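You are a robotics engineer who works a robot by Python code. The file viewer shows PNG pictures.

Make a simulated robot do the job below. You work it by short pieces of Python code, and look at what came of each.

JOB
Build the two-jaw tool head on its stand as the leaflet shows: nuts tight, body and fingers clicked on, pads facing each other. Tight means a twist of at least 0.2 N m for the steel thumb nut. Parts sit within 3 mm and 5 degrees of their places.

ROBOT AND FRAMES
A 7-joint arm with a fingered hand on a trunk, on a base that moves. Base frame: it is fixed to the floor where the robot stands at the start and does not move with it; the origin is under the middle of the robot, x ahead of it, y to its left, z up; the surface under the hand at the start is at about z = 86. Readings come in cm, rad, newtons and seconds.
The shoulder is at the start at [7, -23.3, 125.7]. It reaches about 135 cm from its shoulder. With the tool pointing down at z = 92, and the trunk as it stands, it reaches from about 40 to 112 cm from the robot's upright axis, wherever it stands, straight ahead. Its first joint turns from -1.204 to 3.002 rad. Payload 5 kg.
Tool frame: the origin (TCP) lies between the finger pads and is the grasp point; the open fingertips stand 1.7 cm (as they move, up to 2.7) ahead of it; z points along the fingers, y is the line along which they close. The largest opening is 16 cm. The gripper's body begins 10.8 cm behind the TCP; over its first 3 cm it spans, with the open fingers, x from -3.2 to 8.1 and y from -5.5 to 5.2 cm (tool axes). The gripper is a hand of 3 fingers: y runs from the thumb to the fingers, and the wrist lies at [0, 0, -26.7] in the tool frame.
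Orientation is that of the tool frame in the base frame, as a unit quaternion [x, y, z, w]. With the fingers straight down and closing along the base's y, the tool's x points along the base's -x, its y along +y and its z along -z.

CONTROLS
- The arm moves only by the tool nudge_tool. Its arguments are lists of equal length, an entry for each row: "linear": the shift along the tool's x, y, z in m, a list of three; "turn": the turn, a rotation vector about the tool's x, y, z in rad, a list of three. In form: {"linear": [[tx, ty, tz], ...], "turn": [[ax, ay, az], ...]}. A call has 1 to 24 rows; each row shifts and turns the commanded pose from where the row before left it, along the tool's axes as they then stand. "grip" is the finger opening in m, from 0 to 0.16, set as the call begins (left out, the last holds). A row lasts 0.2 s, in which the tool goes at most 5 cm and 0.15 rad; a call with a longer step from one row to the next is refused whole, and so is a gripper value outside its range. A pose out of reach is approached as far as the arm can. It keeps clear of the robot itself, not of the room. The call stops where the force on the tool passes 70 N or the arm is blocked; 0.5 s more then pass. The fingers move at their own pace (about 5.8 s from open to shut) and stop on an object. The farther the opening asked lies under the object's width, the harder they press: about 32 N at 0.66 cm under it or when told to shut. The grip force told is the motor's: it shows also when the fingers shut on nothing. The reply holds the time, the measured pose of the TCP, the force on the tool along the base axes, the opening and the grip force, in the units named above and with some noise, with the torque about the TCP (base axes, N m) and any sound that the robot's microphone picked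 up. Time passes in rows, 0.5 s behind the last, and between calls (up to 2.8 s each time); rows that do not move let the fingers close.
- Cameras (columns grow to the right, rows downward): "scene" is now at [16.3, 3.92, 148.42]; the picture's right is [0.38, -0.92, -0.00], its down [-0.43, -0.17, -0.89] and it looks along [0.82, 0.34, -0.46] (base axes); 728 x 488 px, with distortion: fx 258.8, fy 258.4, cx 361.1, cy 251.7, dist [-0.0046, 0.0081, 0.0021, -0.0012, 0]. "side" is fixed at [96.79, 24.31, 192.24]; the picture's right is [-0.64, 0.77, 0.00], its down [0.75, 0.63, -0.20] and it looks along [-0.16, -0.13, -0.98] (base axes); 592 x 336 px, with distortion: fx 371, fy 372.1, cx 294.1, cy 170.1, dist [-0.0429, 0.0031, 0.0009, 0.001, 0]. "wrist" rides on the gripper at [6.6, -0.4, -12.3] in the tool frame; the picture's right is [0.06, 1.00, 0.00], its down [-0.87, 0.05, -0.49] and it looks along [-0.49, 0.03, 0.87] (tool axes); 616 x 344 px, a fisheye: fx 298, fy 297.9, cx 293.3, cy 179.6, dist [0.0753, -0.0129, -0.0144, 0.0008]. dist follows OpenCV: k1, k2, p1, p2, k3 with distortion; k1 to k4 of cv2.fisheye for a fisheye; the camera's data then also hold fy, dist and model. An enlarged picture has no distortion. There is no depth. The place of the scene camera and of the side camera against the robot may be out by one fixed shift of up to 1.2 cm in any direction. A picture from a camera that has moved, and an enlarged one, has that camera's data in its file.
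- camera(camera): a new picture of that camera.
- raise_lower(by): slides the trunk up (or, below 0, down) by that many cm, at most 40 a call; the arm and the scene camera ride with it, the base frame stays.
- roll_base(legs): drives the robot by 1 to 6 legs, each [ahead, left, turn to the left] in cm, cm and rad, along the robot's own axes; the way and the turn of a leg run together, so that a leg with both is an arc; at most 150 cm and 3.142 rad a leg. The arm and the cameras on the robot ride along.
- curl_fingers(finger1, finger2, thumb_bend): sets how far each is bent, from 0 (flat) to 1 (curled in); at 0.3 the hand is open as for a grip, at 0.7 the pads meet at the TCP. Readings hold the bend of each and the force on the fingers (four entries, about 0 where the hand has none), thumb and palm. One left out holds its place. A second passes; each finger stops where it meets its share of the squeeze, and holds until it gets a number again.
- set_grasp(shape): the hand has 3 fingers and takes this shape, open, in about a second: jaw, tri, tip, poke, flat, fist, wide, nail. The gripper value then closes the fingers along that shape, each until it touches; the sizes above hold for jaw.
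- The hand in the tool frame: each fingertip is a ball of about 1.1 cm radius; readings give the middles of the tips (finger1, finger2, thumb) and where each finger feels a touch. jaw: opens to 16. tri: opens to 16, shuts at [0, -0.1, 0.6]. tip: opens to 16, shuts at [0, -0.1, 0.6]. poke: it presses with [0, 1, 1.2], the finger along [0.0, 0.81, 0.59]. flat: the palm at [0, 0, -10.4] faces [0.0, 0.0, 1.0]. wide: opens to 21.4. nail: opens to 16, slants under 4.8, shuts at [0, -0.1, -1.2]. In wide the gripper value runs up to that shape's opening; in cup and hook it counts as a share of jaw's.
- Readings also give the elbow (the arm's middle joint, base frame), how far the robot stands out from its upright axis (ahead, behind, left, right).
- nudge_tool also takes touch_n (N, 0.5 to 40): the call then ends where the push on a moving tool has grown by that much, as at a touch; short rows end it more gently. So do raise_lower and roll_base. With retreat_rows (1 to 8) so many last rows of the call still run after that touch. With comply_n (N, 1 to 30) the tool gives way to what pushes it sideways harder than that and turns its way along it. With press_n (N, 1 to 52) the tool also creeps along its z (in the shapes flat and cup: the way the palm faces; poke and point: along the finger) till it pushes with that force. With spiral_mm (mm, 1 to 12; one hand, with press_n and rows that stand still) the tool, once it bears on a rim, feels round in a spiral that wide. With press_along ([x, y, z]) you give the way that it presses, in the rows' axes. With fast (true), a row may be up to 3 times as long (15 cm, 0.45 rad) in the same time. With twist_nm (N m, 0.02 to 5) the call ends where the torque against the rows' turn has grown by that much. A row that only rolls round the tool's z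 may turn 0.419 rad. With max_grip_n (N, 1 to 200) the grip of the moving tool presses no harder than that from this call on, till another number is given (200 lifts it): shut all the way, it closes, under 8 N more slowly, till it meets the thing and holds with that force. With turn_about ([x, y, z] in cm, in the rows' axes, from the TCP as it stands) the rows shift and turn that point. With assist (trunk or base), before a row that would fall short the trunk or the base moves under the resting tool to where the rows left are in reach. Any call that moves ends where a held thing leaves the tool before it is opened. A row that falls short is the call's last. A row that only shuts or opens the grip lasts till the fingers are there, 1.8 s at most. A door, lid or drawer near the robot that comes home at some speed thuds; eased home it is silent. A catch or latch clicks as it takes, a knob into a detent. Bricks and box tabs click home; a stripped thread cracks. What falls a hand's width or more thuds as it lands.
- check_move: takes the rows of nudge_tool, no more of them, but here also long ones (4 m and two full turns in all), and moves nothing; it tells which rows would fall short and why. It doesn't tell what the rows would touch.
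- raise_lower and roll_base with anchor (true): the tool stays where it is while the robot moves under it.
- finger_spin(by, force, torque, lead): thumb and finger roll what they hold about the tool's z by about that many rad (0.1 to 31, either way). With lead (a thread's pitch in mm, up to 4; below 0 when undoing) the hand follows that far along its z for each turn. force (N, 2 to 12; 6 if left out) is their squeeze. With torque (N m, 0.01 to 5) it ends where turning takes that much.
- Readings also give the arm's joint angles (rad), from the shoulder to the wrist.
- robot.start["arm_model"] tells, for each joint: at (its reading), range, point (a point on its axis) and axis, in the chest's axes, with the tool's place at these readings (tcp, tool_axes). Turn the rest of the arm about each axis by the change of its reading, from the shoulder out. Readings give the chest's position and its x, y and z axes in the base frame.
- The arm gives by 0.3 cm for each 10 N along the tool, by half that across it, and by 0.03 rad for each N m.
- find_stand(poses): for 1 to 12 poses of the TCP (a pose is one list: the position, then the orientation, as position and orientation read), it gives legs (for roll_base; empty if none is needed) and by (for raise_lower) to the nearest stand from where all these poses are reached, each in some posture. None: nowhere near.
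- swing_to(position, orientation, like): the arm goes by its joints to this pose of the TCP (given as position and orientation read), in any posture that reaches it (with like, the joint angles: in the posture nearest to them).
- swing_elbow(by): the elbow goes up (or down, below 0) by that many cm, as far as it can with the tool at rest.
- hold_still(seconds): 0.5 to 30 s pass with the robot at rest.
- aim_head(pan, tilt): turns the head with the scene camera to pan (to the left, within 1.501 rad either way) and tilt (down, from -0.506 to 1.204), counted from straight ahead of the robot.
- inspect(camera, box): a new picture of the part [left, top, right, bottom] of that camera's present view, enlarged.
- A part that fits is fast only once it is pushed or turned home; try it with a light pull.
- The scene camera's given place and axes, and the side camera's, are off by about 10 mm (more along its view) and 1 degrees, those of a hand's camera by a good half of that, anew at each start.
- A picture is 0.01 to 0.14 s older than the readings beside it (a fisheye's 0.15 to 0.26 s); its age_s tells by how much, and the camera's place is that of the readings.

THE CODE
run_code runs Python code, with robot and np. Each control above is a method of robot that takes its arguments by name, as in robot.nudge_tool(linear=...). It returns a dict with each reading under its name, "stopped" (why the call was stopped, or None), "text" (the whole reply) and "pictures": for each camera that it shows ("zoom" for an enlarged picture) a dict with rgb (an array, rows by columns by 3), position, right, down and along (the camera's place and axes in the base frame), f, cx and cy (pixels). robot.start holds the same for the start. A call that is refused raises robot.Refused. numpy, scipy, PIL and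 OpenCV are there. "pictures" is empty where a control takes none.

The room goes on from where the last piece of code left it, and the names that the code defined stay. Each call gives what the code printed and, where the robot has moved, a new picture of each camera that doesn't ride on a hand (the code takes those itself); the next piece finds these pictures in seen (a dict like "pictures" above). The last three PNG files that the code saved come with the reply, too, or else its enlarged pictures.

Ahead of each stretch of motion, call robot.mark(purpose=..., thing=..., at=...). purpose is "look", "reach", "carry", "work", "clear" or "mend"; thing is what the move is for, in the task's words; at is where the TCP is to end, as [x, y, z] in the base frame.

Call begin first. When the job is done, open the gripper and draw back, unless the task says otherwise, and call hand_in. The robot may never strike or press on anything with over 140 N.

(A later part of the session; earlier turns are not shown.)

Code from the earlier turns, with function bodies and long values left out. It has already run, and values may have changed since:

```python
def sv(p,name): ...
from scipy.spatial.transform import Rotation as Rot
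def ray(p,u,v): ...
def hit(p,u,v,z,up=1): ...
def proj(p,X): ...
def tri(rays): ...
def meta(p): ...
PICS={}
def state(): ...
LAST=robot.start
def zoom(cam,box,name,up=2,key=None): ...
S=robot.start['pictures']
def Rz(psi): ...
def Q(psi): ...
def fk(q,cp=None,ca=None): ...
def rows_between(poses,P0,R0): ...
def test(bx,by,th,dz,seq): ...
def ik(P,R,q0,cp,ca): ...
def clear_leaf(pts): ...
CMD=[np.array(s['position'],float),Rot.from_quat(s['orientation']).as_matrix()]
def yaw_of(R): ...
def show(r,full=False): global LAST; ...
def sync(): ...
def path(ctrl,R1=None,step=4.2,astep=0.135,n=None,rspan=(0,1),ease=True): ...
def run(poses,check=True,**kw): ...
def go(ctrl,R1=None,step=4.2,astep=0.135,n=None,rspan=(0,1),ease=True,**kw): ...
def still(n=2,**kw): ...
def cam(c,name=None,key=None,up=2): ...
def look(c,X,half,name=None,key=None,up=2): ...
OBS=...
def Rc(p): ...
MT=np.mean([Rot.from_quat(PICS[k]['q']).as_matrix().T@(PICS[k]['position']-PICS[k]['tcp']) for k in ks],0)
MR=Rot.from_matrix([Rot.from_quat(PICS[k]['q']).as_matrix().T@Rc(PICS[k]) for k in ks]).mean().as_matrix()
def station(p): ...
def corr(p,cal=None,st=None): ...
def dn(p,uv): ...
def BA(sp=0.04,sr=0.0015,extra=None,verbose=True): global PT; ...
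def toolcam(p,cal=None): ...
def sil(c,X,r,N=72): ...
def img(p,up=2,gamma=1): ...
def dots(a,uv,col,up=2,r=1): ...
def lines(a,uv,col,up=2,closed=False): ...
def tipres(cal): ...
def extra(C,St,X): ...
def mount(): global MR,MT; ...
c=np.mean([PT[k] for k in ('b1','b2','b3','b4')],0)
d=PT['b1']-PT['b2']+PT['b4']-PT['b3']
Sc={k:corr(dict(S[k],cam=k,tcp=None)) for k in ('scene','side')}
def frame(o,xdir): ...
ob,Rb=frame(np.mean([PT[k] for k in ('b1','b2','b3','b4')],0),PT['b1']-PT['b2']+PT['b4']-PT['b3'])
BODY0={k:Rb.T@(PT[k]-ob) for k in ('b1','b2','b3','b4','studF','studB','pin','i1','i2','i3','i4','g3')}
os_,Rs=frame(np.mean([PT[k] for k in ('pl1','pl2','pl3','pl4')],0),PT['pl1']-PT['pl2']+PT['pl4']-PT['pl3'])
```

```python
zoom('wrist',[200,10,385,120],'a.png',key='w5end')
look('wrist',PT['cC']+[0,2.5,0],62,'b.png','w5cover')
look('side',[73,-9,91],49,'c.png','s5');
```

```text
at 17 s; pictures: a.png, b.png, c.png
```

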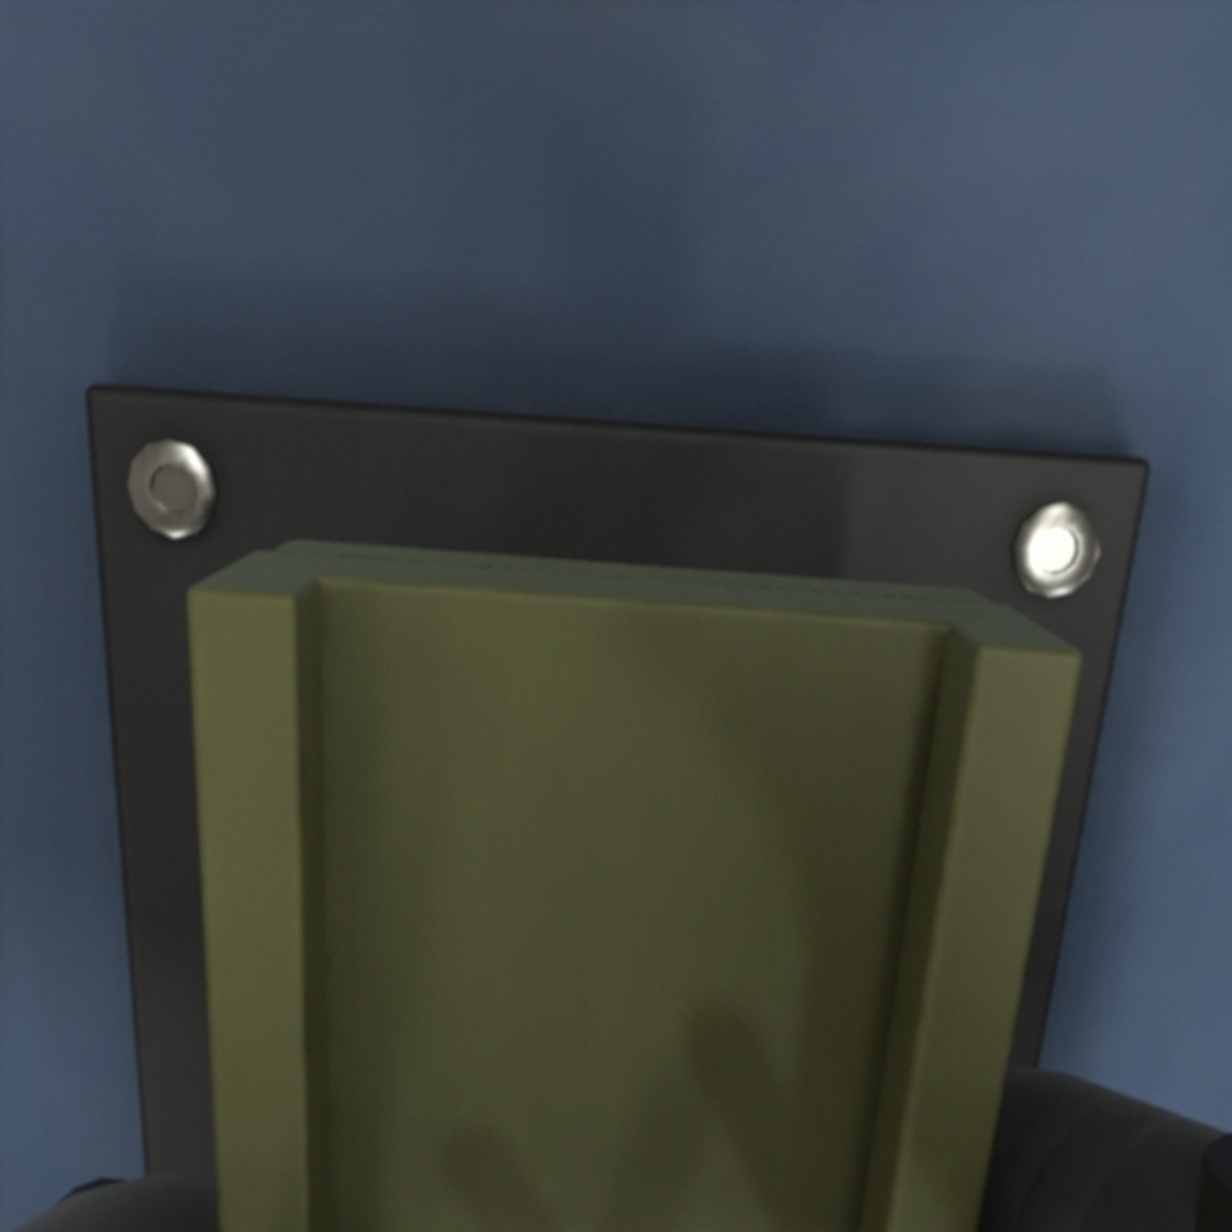

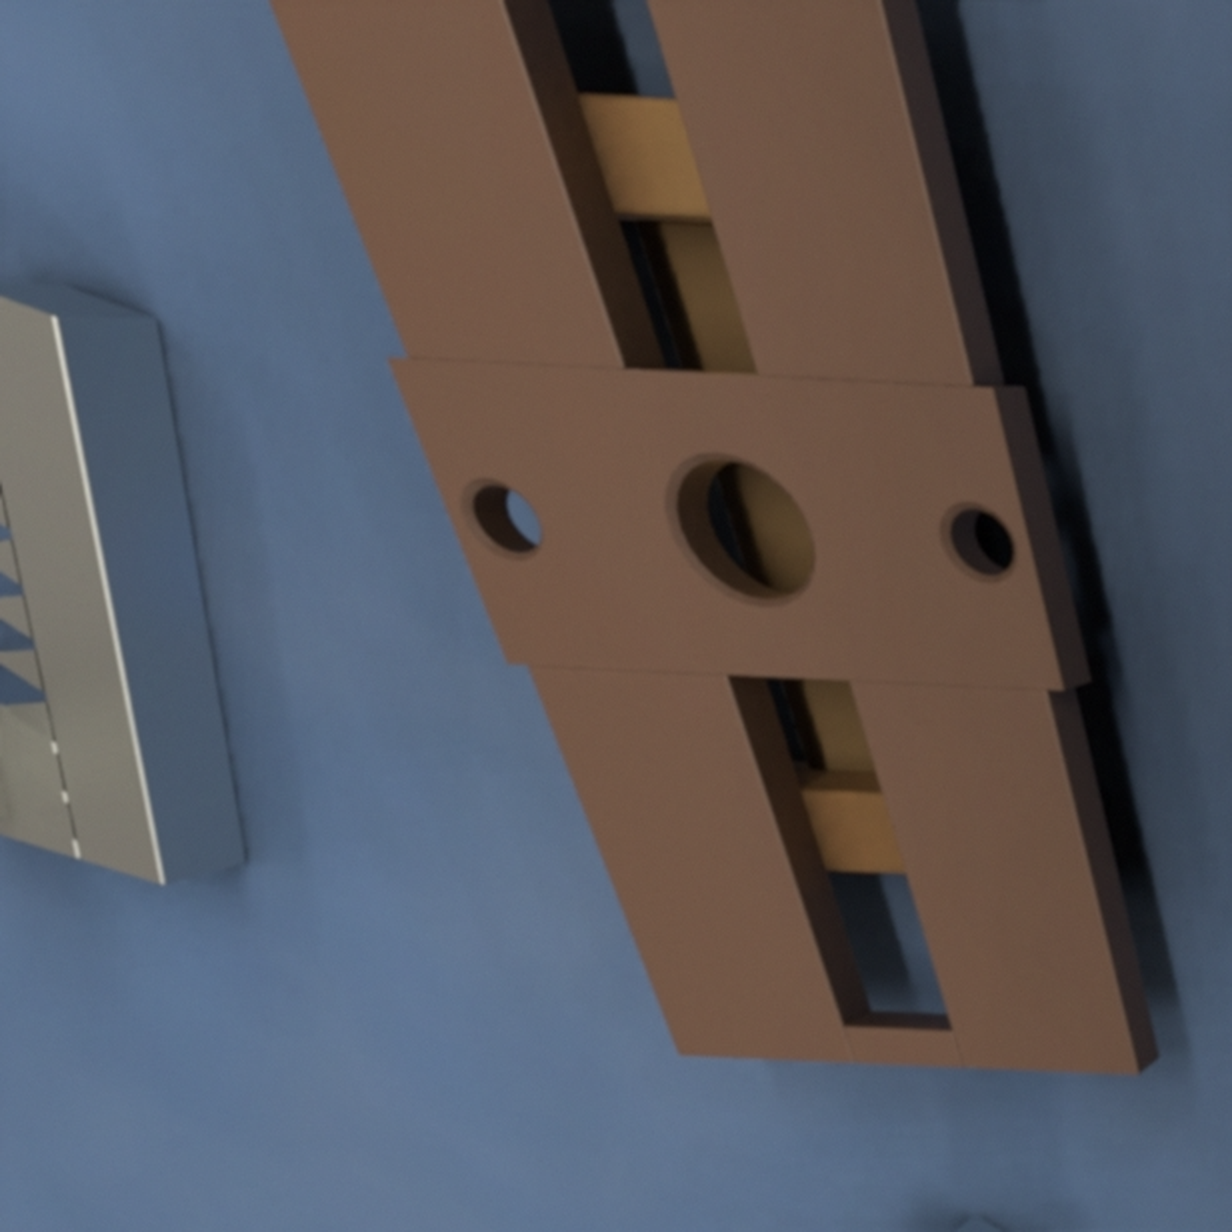

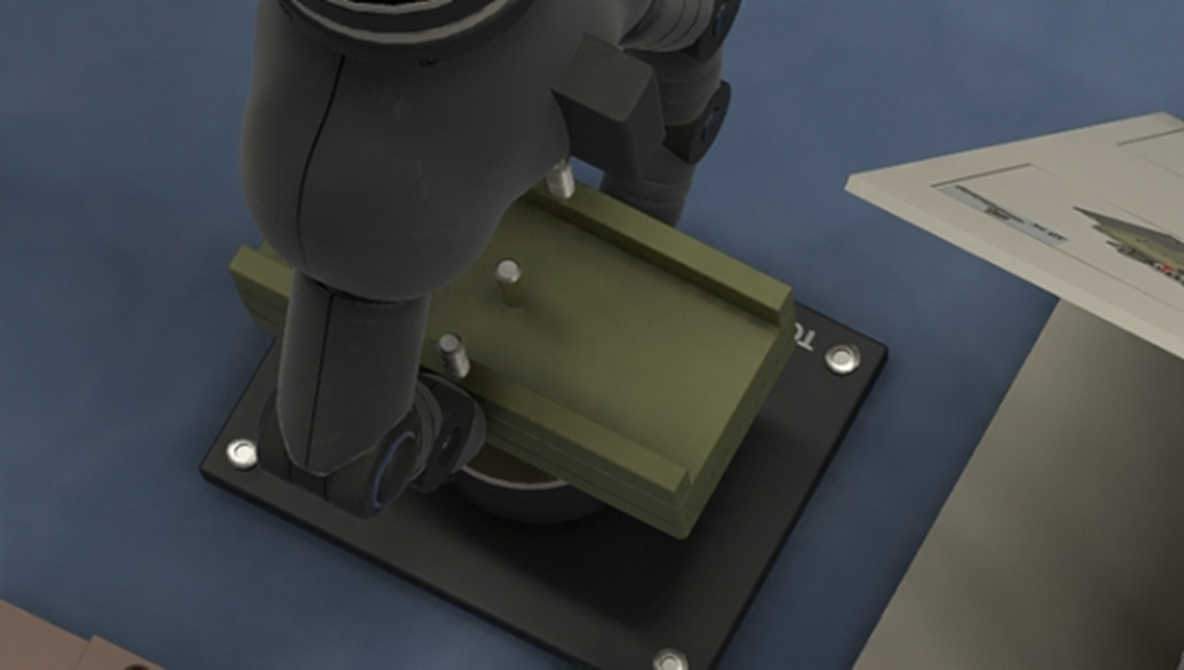

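```python
OBS['zs1'].update(sc1=(581,109),sc2=(913,273),sc3=(777,516),sc4=(441,348))
OBS['w0stand'].update(sc1=(286,476),sc2=(938,379),sc3=(963,849),sc4=(375,928))
OBS['w1stand'].update(sc1=(795,117),sc2=(848,888),sc3=(345,1058),sc4=(201,356))
OBS['zc1'].update(sc1=(918,889),sc2=(450,817),sc4=(810,611))
OBS['c5']=dict(sc1=(1018,731),sc2=(549,846),pl1=(1064,757),pl2=(524,890),cBL=(467,209),cFL=(534,341),h_b3=(468,395),h_b2=(543,570),h_studB=(712,311),h_b1=(1033,460))
OBS['s5']=dict(sc2=(842,358),sc4=(241,452),pl2=(888,348),pl4=(199,469),h_b4=(229,267),h_b3=(673,493),h_b2=(791,288),h_pin=(508,270),h_studB=(449,344))
OBS['w5end']=dict(pl4=(89,391),pl1=(1148,466),sc4=(172,489),sc1=(1058,550),h_b4=(189,592),h_b1=(1080,656))
OBS['w5body']=dict(pl3=(377,736),h_b2=(710,950),h_b3=(417,937),h_pin=(581,699),h_studF=(750,746),h_studB=(407,730))
OBS['w5cover']=dict(cBL=(679,1054),cFL=(1138,1074),cC=(740,530),cHF=(977,542),cHB=(501,519))
import itertools
def extra(C,St,X):
    e=tipres(C['wrist']); ks=['b1','b2','b3','b4','pin','studB']
    A=np.array([X[k] for k in ks]);B=np.array([X['h_'+k] for k in ks]);A=A-A.mean(0);B=B-B.mean(0)
    R=Rot.align_vectors(B,A)[0]
    return np.r_[(e-e.mean())/0.1,(e.mean()-1.05)/0.08,(R.apply(A)-B).ravel()/0.005]
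mount(); BA(extra=extra,sp=0.08,sr=0.002)
def rel():
    global os_,Rs
    os_,Rs=frame(np.mean([PT[k] for k in ('pl1','pl2','pl3','pl4','sc1','sc2','sc3','sc4')],0),PT['pl1']-PT['pl2']+PT['pl4']-PT['pl3']+PT['sc1']-PT['sc2']+PT['sc4']-PT['sc3'])
    os_[2]=np.mean([PT[k][2] for k in ('pl1','pl2','pl3','pl4')])
rel(); print(os_,yaw_of(Rs))
for k in PT:
    if k.startswith(('h_','sc','pl','boss','spin')): print(k,Rs.T@(PT[k]-os_))
print(toolcam(PICS['w2'])['position'])
```

```text
mount [  6.707  -0.43  -12.191] [0.096 0.066 0.074] 6
zs1 rms px 0.47 max 1.23 pl3
zs2 rms px 0.43 max 0.74 cHB
zs3 rms px 0.28 max 0.46 b2
zc1 rms px 0.33 max 0.77 sc2
w0stand rms px 0.49 max 1.35 pl1
w0parts rms px 0.41 max 0.69 cHB
w0body rms px 0.72 max 1.54 b2
w1stand rms px 0.34 max 0.78 pl3
w1cover rms px 0.26 max 0.55 cFL
w1rackA rms px 0.39 max 0.66 cBL
w1 rms px 0.84 max 1.54 pinion
w2 rms px 0.56 max 0.78 nut2
w2body rms px 0.29 max 0.67 b3
w3body rms px 0.21 max 0.49 g3
w3bodyc rms px 0.19 max 0.34 pin
w3 rms px 0.45 max 0.54 nut2
c5 rms px 0.54 max 1.32 h_b2
s5 rms px 0.41 max 1.17 sc4
w5end rms px 0.28 max 0.70 pl4
w5body rms px 0.47 max 0.87 pl3
w5cover rms px 0.41 max 1.03 cBL
wrist [ 0.27  -0.218 -0.821] [-0.272  0.327 -0.155] +- [0.04  0.047 0.123] [0.092 0.097 0.107]
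side [-0.023  0.09  -1.27 ] [0.326 0.479 0.487] +- [0.241 0.26  0.2  ] [0.134 0.125 0.104]
scene [ 0.073 -0.264 -0.811] [ 0.918 -0.048  0.248] +- [0.174 0.213 0.182] [0.153 0.142 0.136]
scene [ 16.3    3.92 148.42] [ 0.033 -0.    -0.001] [ 0.034 -0.087 -0.027]
scene [ 22.99   3.35 145.98] [-0.031  0.014  0.012] [0.015 0.075 0.023]
wrist [ 61.76 -12.94 127.86] [-0.032  0.049 -0.001] [-0.077 -0.02  -0.007]
wrist [ 74.69 -16.81 106.47] [-0.014 -0.014 -0.041] [-0.019  0.013 -0.05 ]
wrist [ 86.84 -15.52 122.37] [ 0.25   0.001 -0.131] [ 0.081 -0.078 -0.01 ]
wrist [ 94.09  18.37 122.24] [-0.108 -0.131  0.059] [-0.039  0.075  0.007]
wrist [ 95.37  34.72 106.7 ] [-0.004  0.055  0.076] [-0.08   0.026  0.038]
b1 [92.38  33.122 89.343] [0.072 0.082 0.135]
b2 [84.099 41.697 89.342] [0.081 0.087 0.135]
b3 [88.227 45.68  89.344] [0.087 0.095 0.135]
b4 [96.501 37.107 89.339] [0.079 0.09  0.135]
boss [ 72.999 -10.153  90.097] [0.059 0.06  0.13 ]
cBL [88.969 -5.634 87.912] [0.062 0.067 0.132]
cBR [ 91.729 -17.681  87.908] [0.075 0.076 0.132]
cC [ 87.551 -12.326  87.913] [0.066 0.068 0.132]
cFL [83.363 -6.926 87.901] [0.059 0.063 0.131]
cFR [ 86.094 -18.929  87.905] [0.078 0.076 0.132]
cHB [ 90.025 -11.755  87.916] [0.068 0.07  0.132]
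cHF [ 85.072 -12.885  87.918] [0.065 0.067 0.132]
g3 [87.736 45.228 88.143] [0.093 0.115 0.169]
h_b1 [ 71.294 -16.662  94.864] [0.066 0.065 0.128]
h_b2 [68.889 -4.986 94.802] [0.056 0.058 0.128]
h_b3 [74.51  -3.833 94.835] [0.055 0.058 0.128]
h_b4 [ 76.909 -15.503  94.891] [0.065 0.064 0.129]
h_pin [ 72.903 -10.244  95.276] [0.059 0.06  0.129]
h_studB [75.389 -9.728 96.348] [0.059 0.06  0.128]
i1 [92.844 33.576 89.337] [0.073 0.083 0.141]
i2 [84.52  42.21  89.247] [0.088 0.095 0.151]
i3 [87.765 45.217 89.343] [0.092 0.113 0.163]
i4 [96.022 36.639 89.322] [0.079 0.091 0.147]
nut1 [91.215  3.25  87.35 ] [0.061 0.07  0.134]
nut2 [82.508 13.02  87.344] [0.058 0.065 0.133]
pin [90.307 39.406 89.77 ] [0.079 0.087 0.136]
pinion [105.616  11.136  88.065] [0.082 0.093 0.159]
pl1 [ 69.143 -18.026  86.712] [0.07  0.067 0.13 ]
pl2 [66.282 -4.467 86.712] [0.058 0.058 0.13 ]
pl3 [76.897 -2.238 86.702] [0.055 0.06  0.13 ]
pl4 [ 79.756 -15.794  86.715] [0.067 0.066 0.13 ]
sc1 [ 69.795 -17.036  86.957] [0.068 0.065 0.13 ]
sc2 [67.29  -5.146 86.957] [0.058 0.058 0.131]
sc3 [76.255 -3.251 86.972] [0.056 0.059 0.135]
sc4 [ 78.765 -15.147  86.955] [0.066 0.065 0.132]
spin [ 73.476 -12.3    89.977] [0.062 0.061 0.13 ]
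studB [92.138 41.172 90.829] [0.081 0.091 0.134]
studF [88.479 37.641 90.834] [0.076 0.083 0.134]
[ 73.023 -10.138  86.71 ] 281.91023388670004
boss [ 0.01  -0.027  3.387]
h_b1 [ 6.027 -3.039  8.154]
h_b2 [-5.895 -2.981  8.092]
h_b3 [-5.863  2.756  8.124]
h_b4 [6.051 2.695 8.18 ]
h_pin [ 0.079 -0.139  8.565]
h_studB [0.087 2.4   9.638]
pl1 [ 6.917 -5.424  0.002]
pl2 [-6.94  -5.426  0.001]
pl3 [-6.93   5.421 -0.008]
pl4 [6.923 5.421 0.004]
sc1 [ 6.083 -4.582  0.247]
sc2 [-6.067 -4.579  0.247]
sc3 [-6.072  4.584  0.262]
sc4 [6.086 4.585 0.245]
spin [ 2.209 -0.003  3.267]
[  7.316  -0.197 -12.8  ]
at 17 s; pictures: none, as the robot has not moved
```

```python
def SF(v): return Rs@np.array(v,float)
def rotS(v): return Rot.from_rotvec(Rs@np.radians(v)).as_matrix()
R1=rotS([-0.25,0.25,0.29])@CMD[1]; P=CMD[0]+SF([-0.085,0.13,0])
ps=[(P+[0,0,-d],R1) for d in (0.4,0.8,1.1,1.35,1.55,1.75,1.95,2.1,2.25,2.4)]
r=run(ps,touch_n=6)
zoom('wrist',[190,10,395,130],'a.png',key='w6end');look('scene',[73,-10.2,91],60,'b.png','c6');
```

```text
time: 19.6 | wrist_force: [-1.7, -1.7, -4.6] | torque: [-0.02, -0.02, 0.01] | finger_gap: 5.32 | gripper_force: 32.0 | finger forces: [16.1, 16.0, 0.1, 0.0, 30.2, 0.1] | fingertips: [[1.51, 3.72, 0.56], [-1.52, 3.65, 0.53], [0.01, -3.76, 0.34]] | touch: [[1.52, 2.9, 0.64], [-1.49, 3.02, 0.55], [0.02, -2.77, 0.42]] | joint angles: [2.176, 0.986, -2.293, 2.262, -1.218, 0.122, -0.25] | joints allow a turn about the tool's z of: [3.142, -2.618] | stopped in row 10: the force on the tool changed by as much as was asked; the commanded pose now lies on the row's line, as far along as the tool got
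  pos [ 73.09 -10.18  92.07] yaw 281.86 zax [-0.002  0.001 -1.   ] | pos-cmd [ 0.01 -0.09  0.27] rot-cmd(deg) [-0.12  -0.207 -0.133]
at 20 s; pictures: scene, side, a.png, b.png
```

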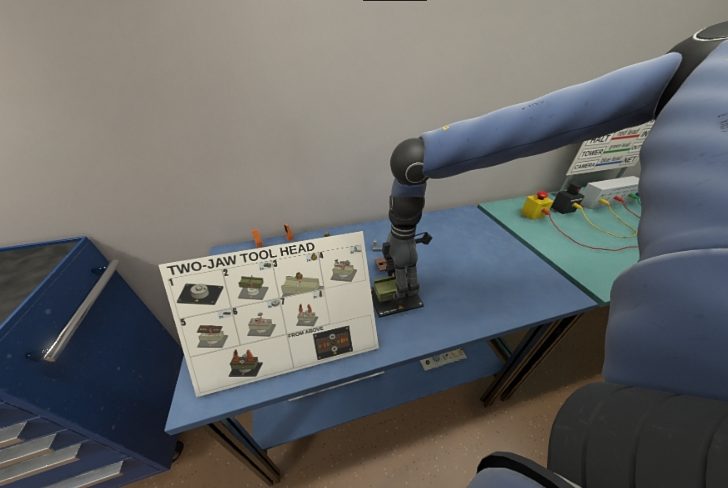

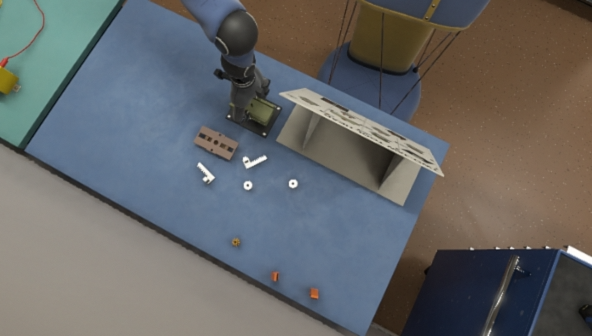

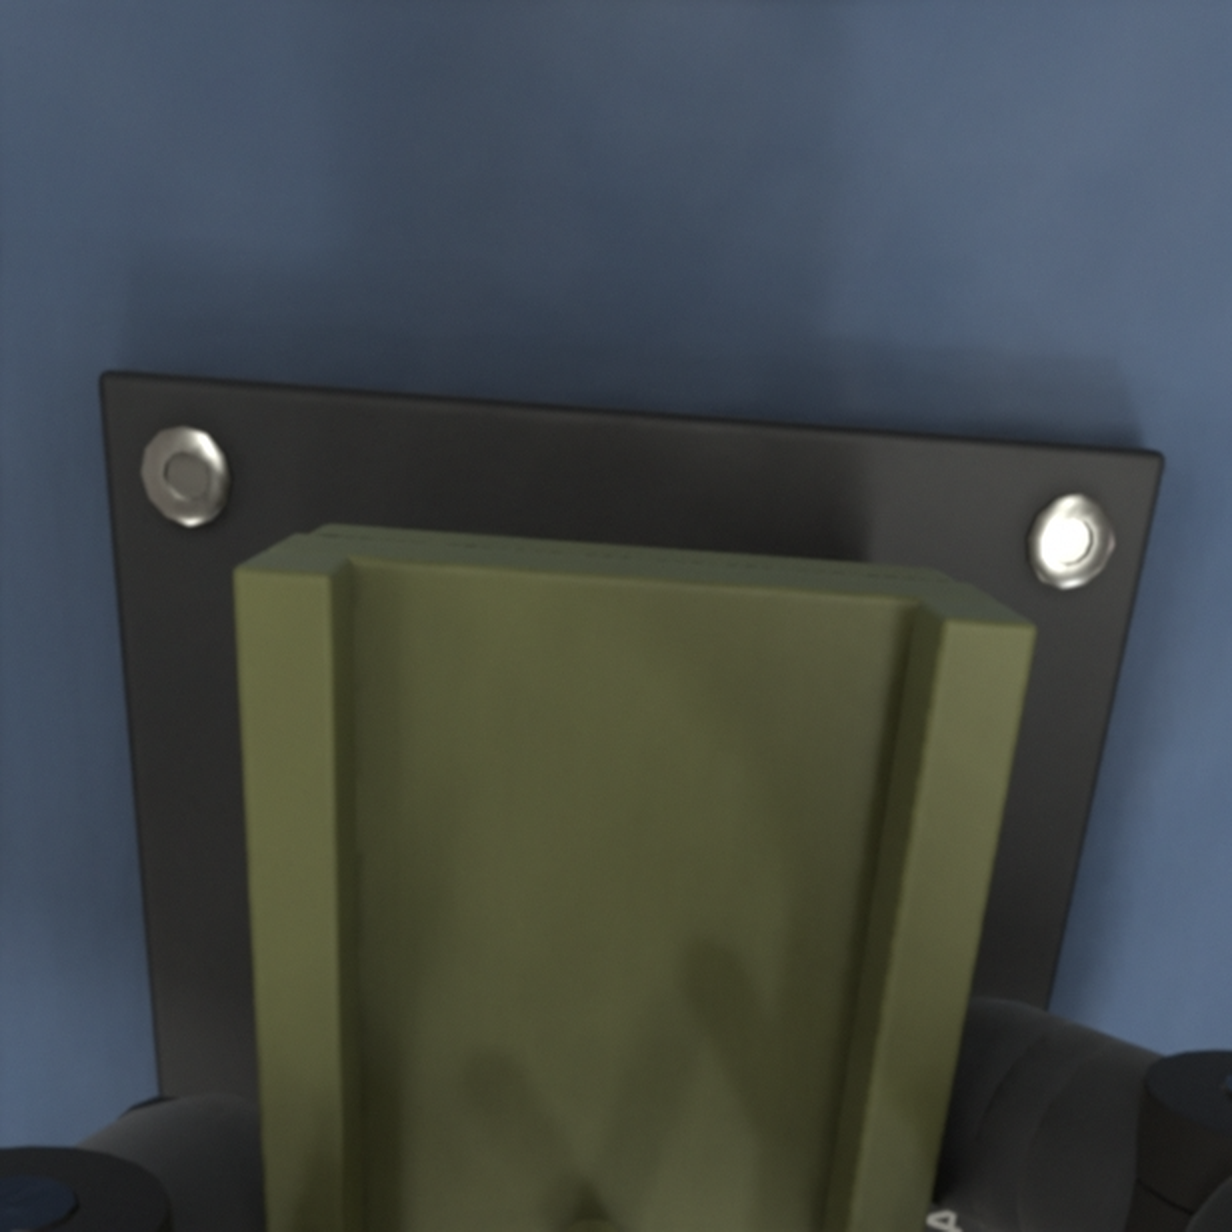

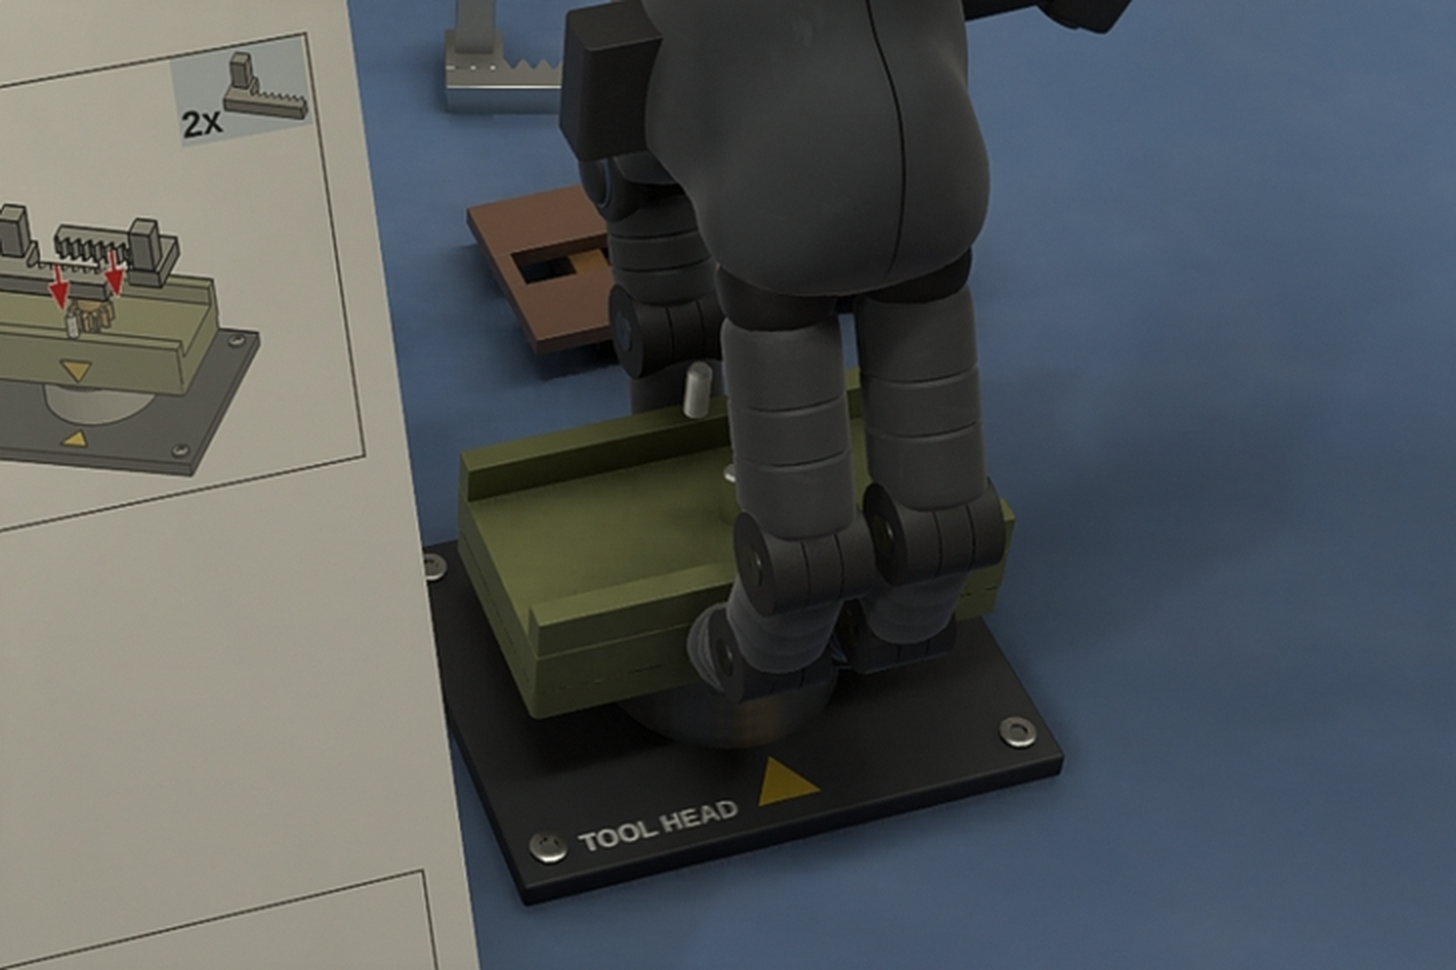

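```python
CMD[0][2]=92.0
robot.mark(purpose='work',thing='body',at=[73.05,-10.15,91.85])
r=still(6,press_n=25)
```

```text
time: 20.9 | wrist_force: [-0.1, -6.8, 20.8] | mean force: [-1.49, -4.61, 14.67] | torque: [0.0, 0.12, 0.02] | finger_gap: 5.37 | gripper_force: 31.6 | finger forces: [18.1, 17.8, 0.0, 0.1, 34.3, 0.0] | fingertips: [[1.5, 3.82, 0.5], [-1.48, 3.79, 0.61], [-0.02, -3.61, 0.38]] | touch: [[1.5, 3.0, 0.64], [-1.48, 2.97, 0.62], [0.0, -2.78, 0.43]] | joint angles: [2.168, 0.986, -2.292, 2.257, -1.218, 0.119, -0.255] | joints allow a turn about the tool's z of: [3.142, -2.618] | heard: snap
  pos [ 73.02 -10.12  91.91] yaw 282.02 zax [-0.002  0.001 -1.   ] | pos-cmd [-0.06 -0.03 -0.09] rot-cmd(deg) [-0.12  -0.208  0.028]
at 21 s; pictures: scene, side
```

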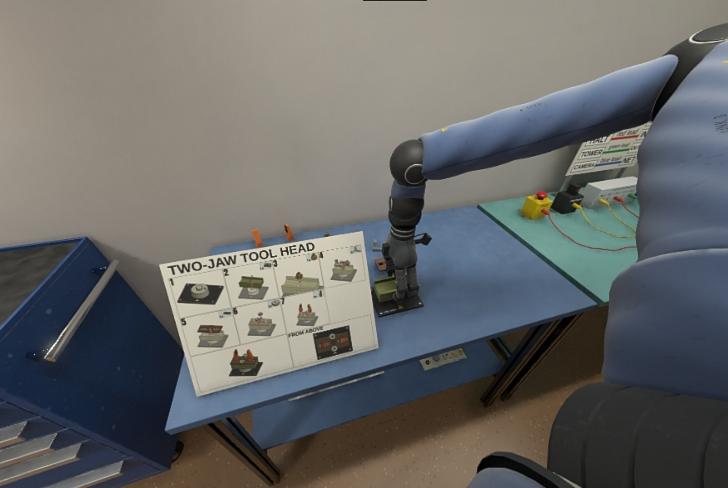

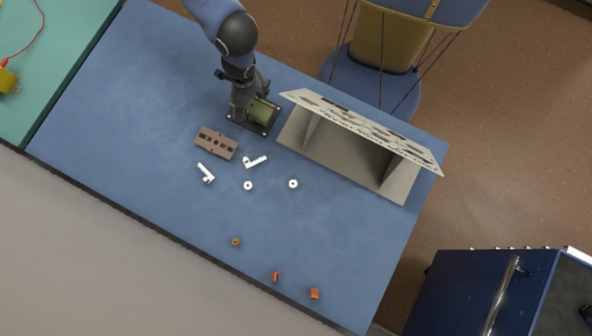

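```python
r=run([(CMD[0]+[0,0,d],CMD[1]) for d in (0.15,0.3)],check=False)
fz=r['wrist_force'][2]
if fz>-7:
    k=max((20.8-fz)/0.3,25); d=min((fz+9)/k,0.7); print(k,d)
    r=run([(CMD[0]+[0,0,d*t],CMD[1]) for t in (0.4,0.75,1)],check=False)
```

```text
time: 21.5 | wrist_force: [0.1, -5.8, 12.8] | torque: [-0.08, 0.09, -0.02] | finger_gap: 5.39 | gripper_force: 32.0 | finger forces: [17.3, 17.3, 0.0, 0.1, 33.3, 0.0] | fingertips: [[1.5, 3.82, 0.5], [-1.48, 3.79, 0.61], [-0.02, -3.61, 0.38]] | touch: [[1.58, 3.03, 0.55], [-1.52, 2.95, 0.57], [-0.03, -2.84, 0.41]] | joint angles: [2.168, 0.986, -2.29, 2.255, -1.218, 0.12, -0.255] | joints allow a turn about the tool's z of: [3.142, -2.618]
  pos [ 73.03 -10.12  91.94] yaw 282.02 zax [-0.004  0.001 -1.   ] | pos-cmd [-0.05 -0.03 -0.36] rot-cmd(deg) [-0.137 -0.046  0.028]
26.666666666666668 0.7
time: 22.3 | wrist_force: [-2.2, -0.3, -4.4] | torque: [-0.02, 0.06, 0.01] | finger_gap: 5.39 | gripper_force: 31.9 | finger forces: [17.0, 16.8, 0.1, 0.0, 31.3, 0.1] | fingertips: [[1.5, 3.82, 0.5], [-1.48, 3.79, 0.61], [-0.02, -3.61, 0.38]] | touch: [[1.54, 3.01, 0.61], [-1.56, 2.95, 0.63], [0.06, -2.83, 0.4]] | joint angles: [2.171, 0.988, -2.288, 2.26, -1.222, 0.122, -0.251] | joints allow a turn about the tool's z of: [3.142, -2.618]
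  pos [ 72.9  -10.16  91.94] yaw 282.02 zax [-0.004  0.001 -1.   ] | pos-cmd [-0.18 -0.07 -1.06] rot-cmd(deg) [-0.137 -0.046  0.028]
at 22 s; pictures: scene, side
```

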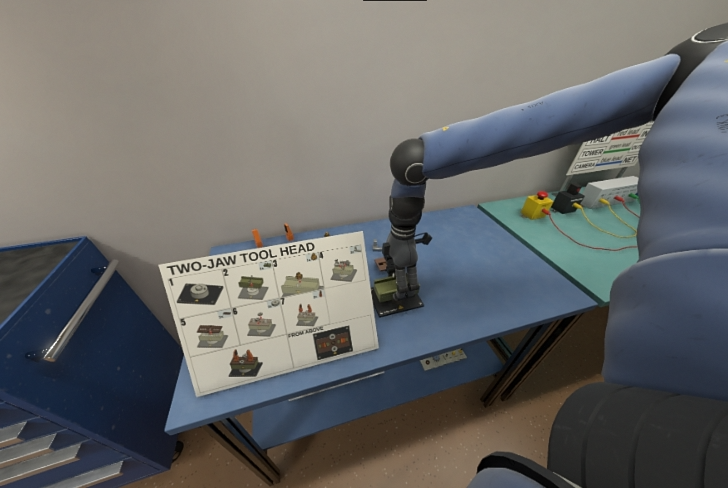

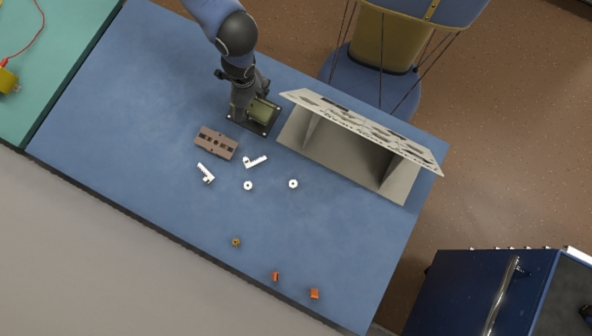

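```python
r=run([(CMD[0]+[0,0,d],CMD[1]) for d in (0.1,0.2)],check=False)
```

```text
time: 23.0 | wrist_force: [-1.2, -0.7, -12.3] | torque: [-0.01, 0.07, 0.0] | finger_gap: 5.33 | gripper_force: 32.1 | finger forces: [15.8, 15.7, 0.0, 0.1, 30.0, 0.0] | fingertips: [[1.5, 3.82, 0.5], [-1.48, 3.79, 0.61], [-0.02, -3.61, 0.38]] | touch: [[1.43, 2.96, 0.57], [-1.5, 2.99, 0.6], [-0.02, -2.81, 0.44]] | joint angles: [2.171, 0.988, -2.286, 2.262, -1.223, 0.12, -0.25] | joints allow a turn about the tool's z of: [3.142, -2.618]
  pos [ 72.89 -10.17  91.98] yaw 281.86 zax [-0.004  0.001 -1.   ] | pos-cmd [-0.19 -0.08 -1.22] rot-cmd(deg) [-0.137 -0.046 -0.133]
at 23 s; pictures: scene, side
```

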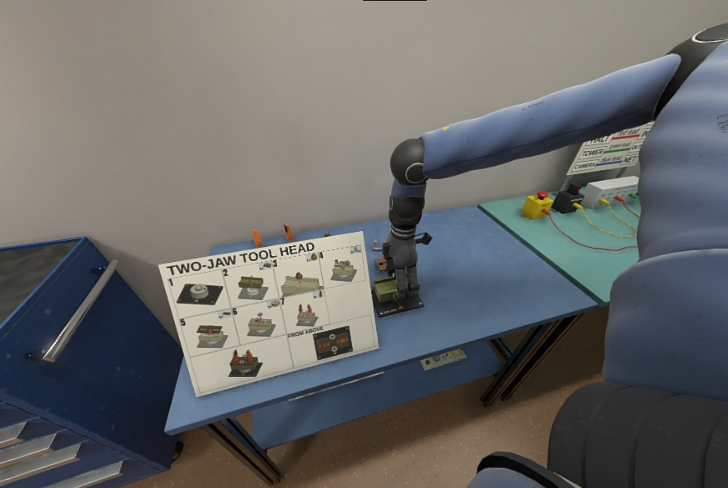

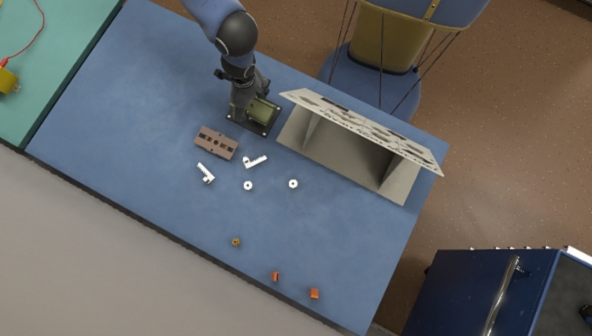

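```python
CMD[0][2]=92.27
robot.mark(purpose='clear',thing='body',at=[73.05,-10.1,98])
ps=[(CMD[0],CMD[1])]*3+path([[CMD[0][0],CMD[0][1],98]],n=3)
r=run(ps,grip=0.075)
robot.mark(purpose='reach',thing='pinion',at=[105.6,11.1,88])
r=show(robot.set_grasp(shape='tip'),True)
cam('wrist','a.png','w7');look('wrist',[73,-11,91],135,'b.png','w7body');look('side',[73,-9,91],49,'c.png','s7');look('scene',[73,-10.2,91],60,None,'c7');look('wrist',[73,-10.15,93],55,None,'w7bodyc');
```

```text
time: 26.5 | wrist_force: [0.2, 0.5, -1.4] | torque: [-0.03, -0.02, 0.05] | finger_gap: 7.42 | gripper_force: 0.0 | finger forces: [0.1, 0.0, 0.0, 0.0, 0.0, 0.1] | fingertips: [[1.43, 4.78, 0.59], [-1.52, 4.78, 0.57], [0.05, -4.87, 0.33]] | joint angles: [2.262, 0.993, -2.248, 2.269, -1.286, 0.223, -0.246] | joints allow a turn about the tool's z of: [3.142, -2.618]
  pos [ 72.92 -10.1   97.74] yaw 281.86 zax [-0.002  0.001 -1.   ] | pos-cmd [-0.16 -0.01 -0.26] rot-cmd(deg) [-0.12  -0.207 -0.133]
time: 27.4
position: [72.89, -10.1, 97.75]
orientation: [0.776, -0.63, -0.001, 0.0]
wrist_force: [-0.8, -0.2, -0.2]
torque: [0.03, 0.0, 0.0]
finger_gap: 15.97
gripper_force: 0.1
shape: tip
bend: [0.31, 0.3, 0.32]
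finger forces: [0.0, 0.0, 0.0, 0.2, 0.0, 0.0]
fingertips: [[1.48, 8.86, 0.73], [-1.5, 9.0, 0.72], [-0.06, -9.13, 0.48]]
joint angles: [2.262, 0.993, -2.248, 2.271, -1.286, 0.223, -0.244]
elbow: [62.56, -50.09, 144.95]
trunk travel left (down, up): [-64.8, 29.2]
robot x, y, heading: [6.78, 2.83, 0.354]
stands out: [68.2, 28.0, 28.0, 78.8]
chest position: [7.6, 2.35, 125.51]
chest axes: [[0.9392, 0.3433, -0.0034], [-0.3433, 0.9392, 0.0049], [0.0049, -0.0035, 1.0]]
head pan, tilt: [-0.421, 0.7]
  pos [ 72.89 -10.1   97.75] yaw 281.86 zax [-0.002  0.001 -1.   ] | pos-cmd [-0.19 -0.01 -0.25] rot-cmd(deg) [-0.12  -0.207 -0.133]
at 27 s; pictures: scene, side, a.png, b.png, c.png
```

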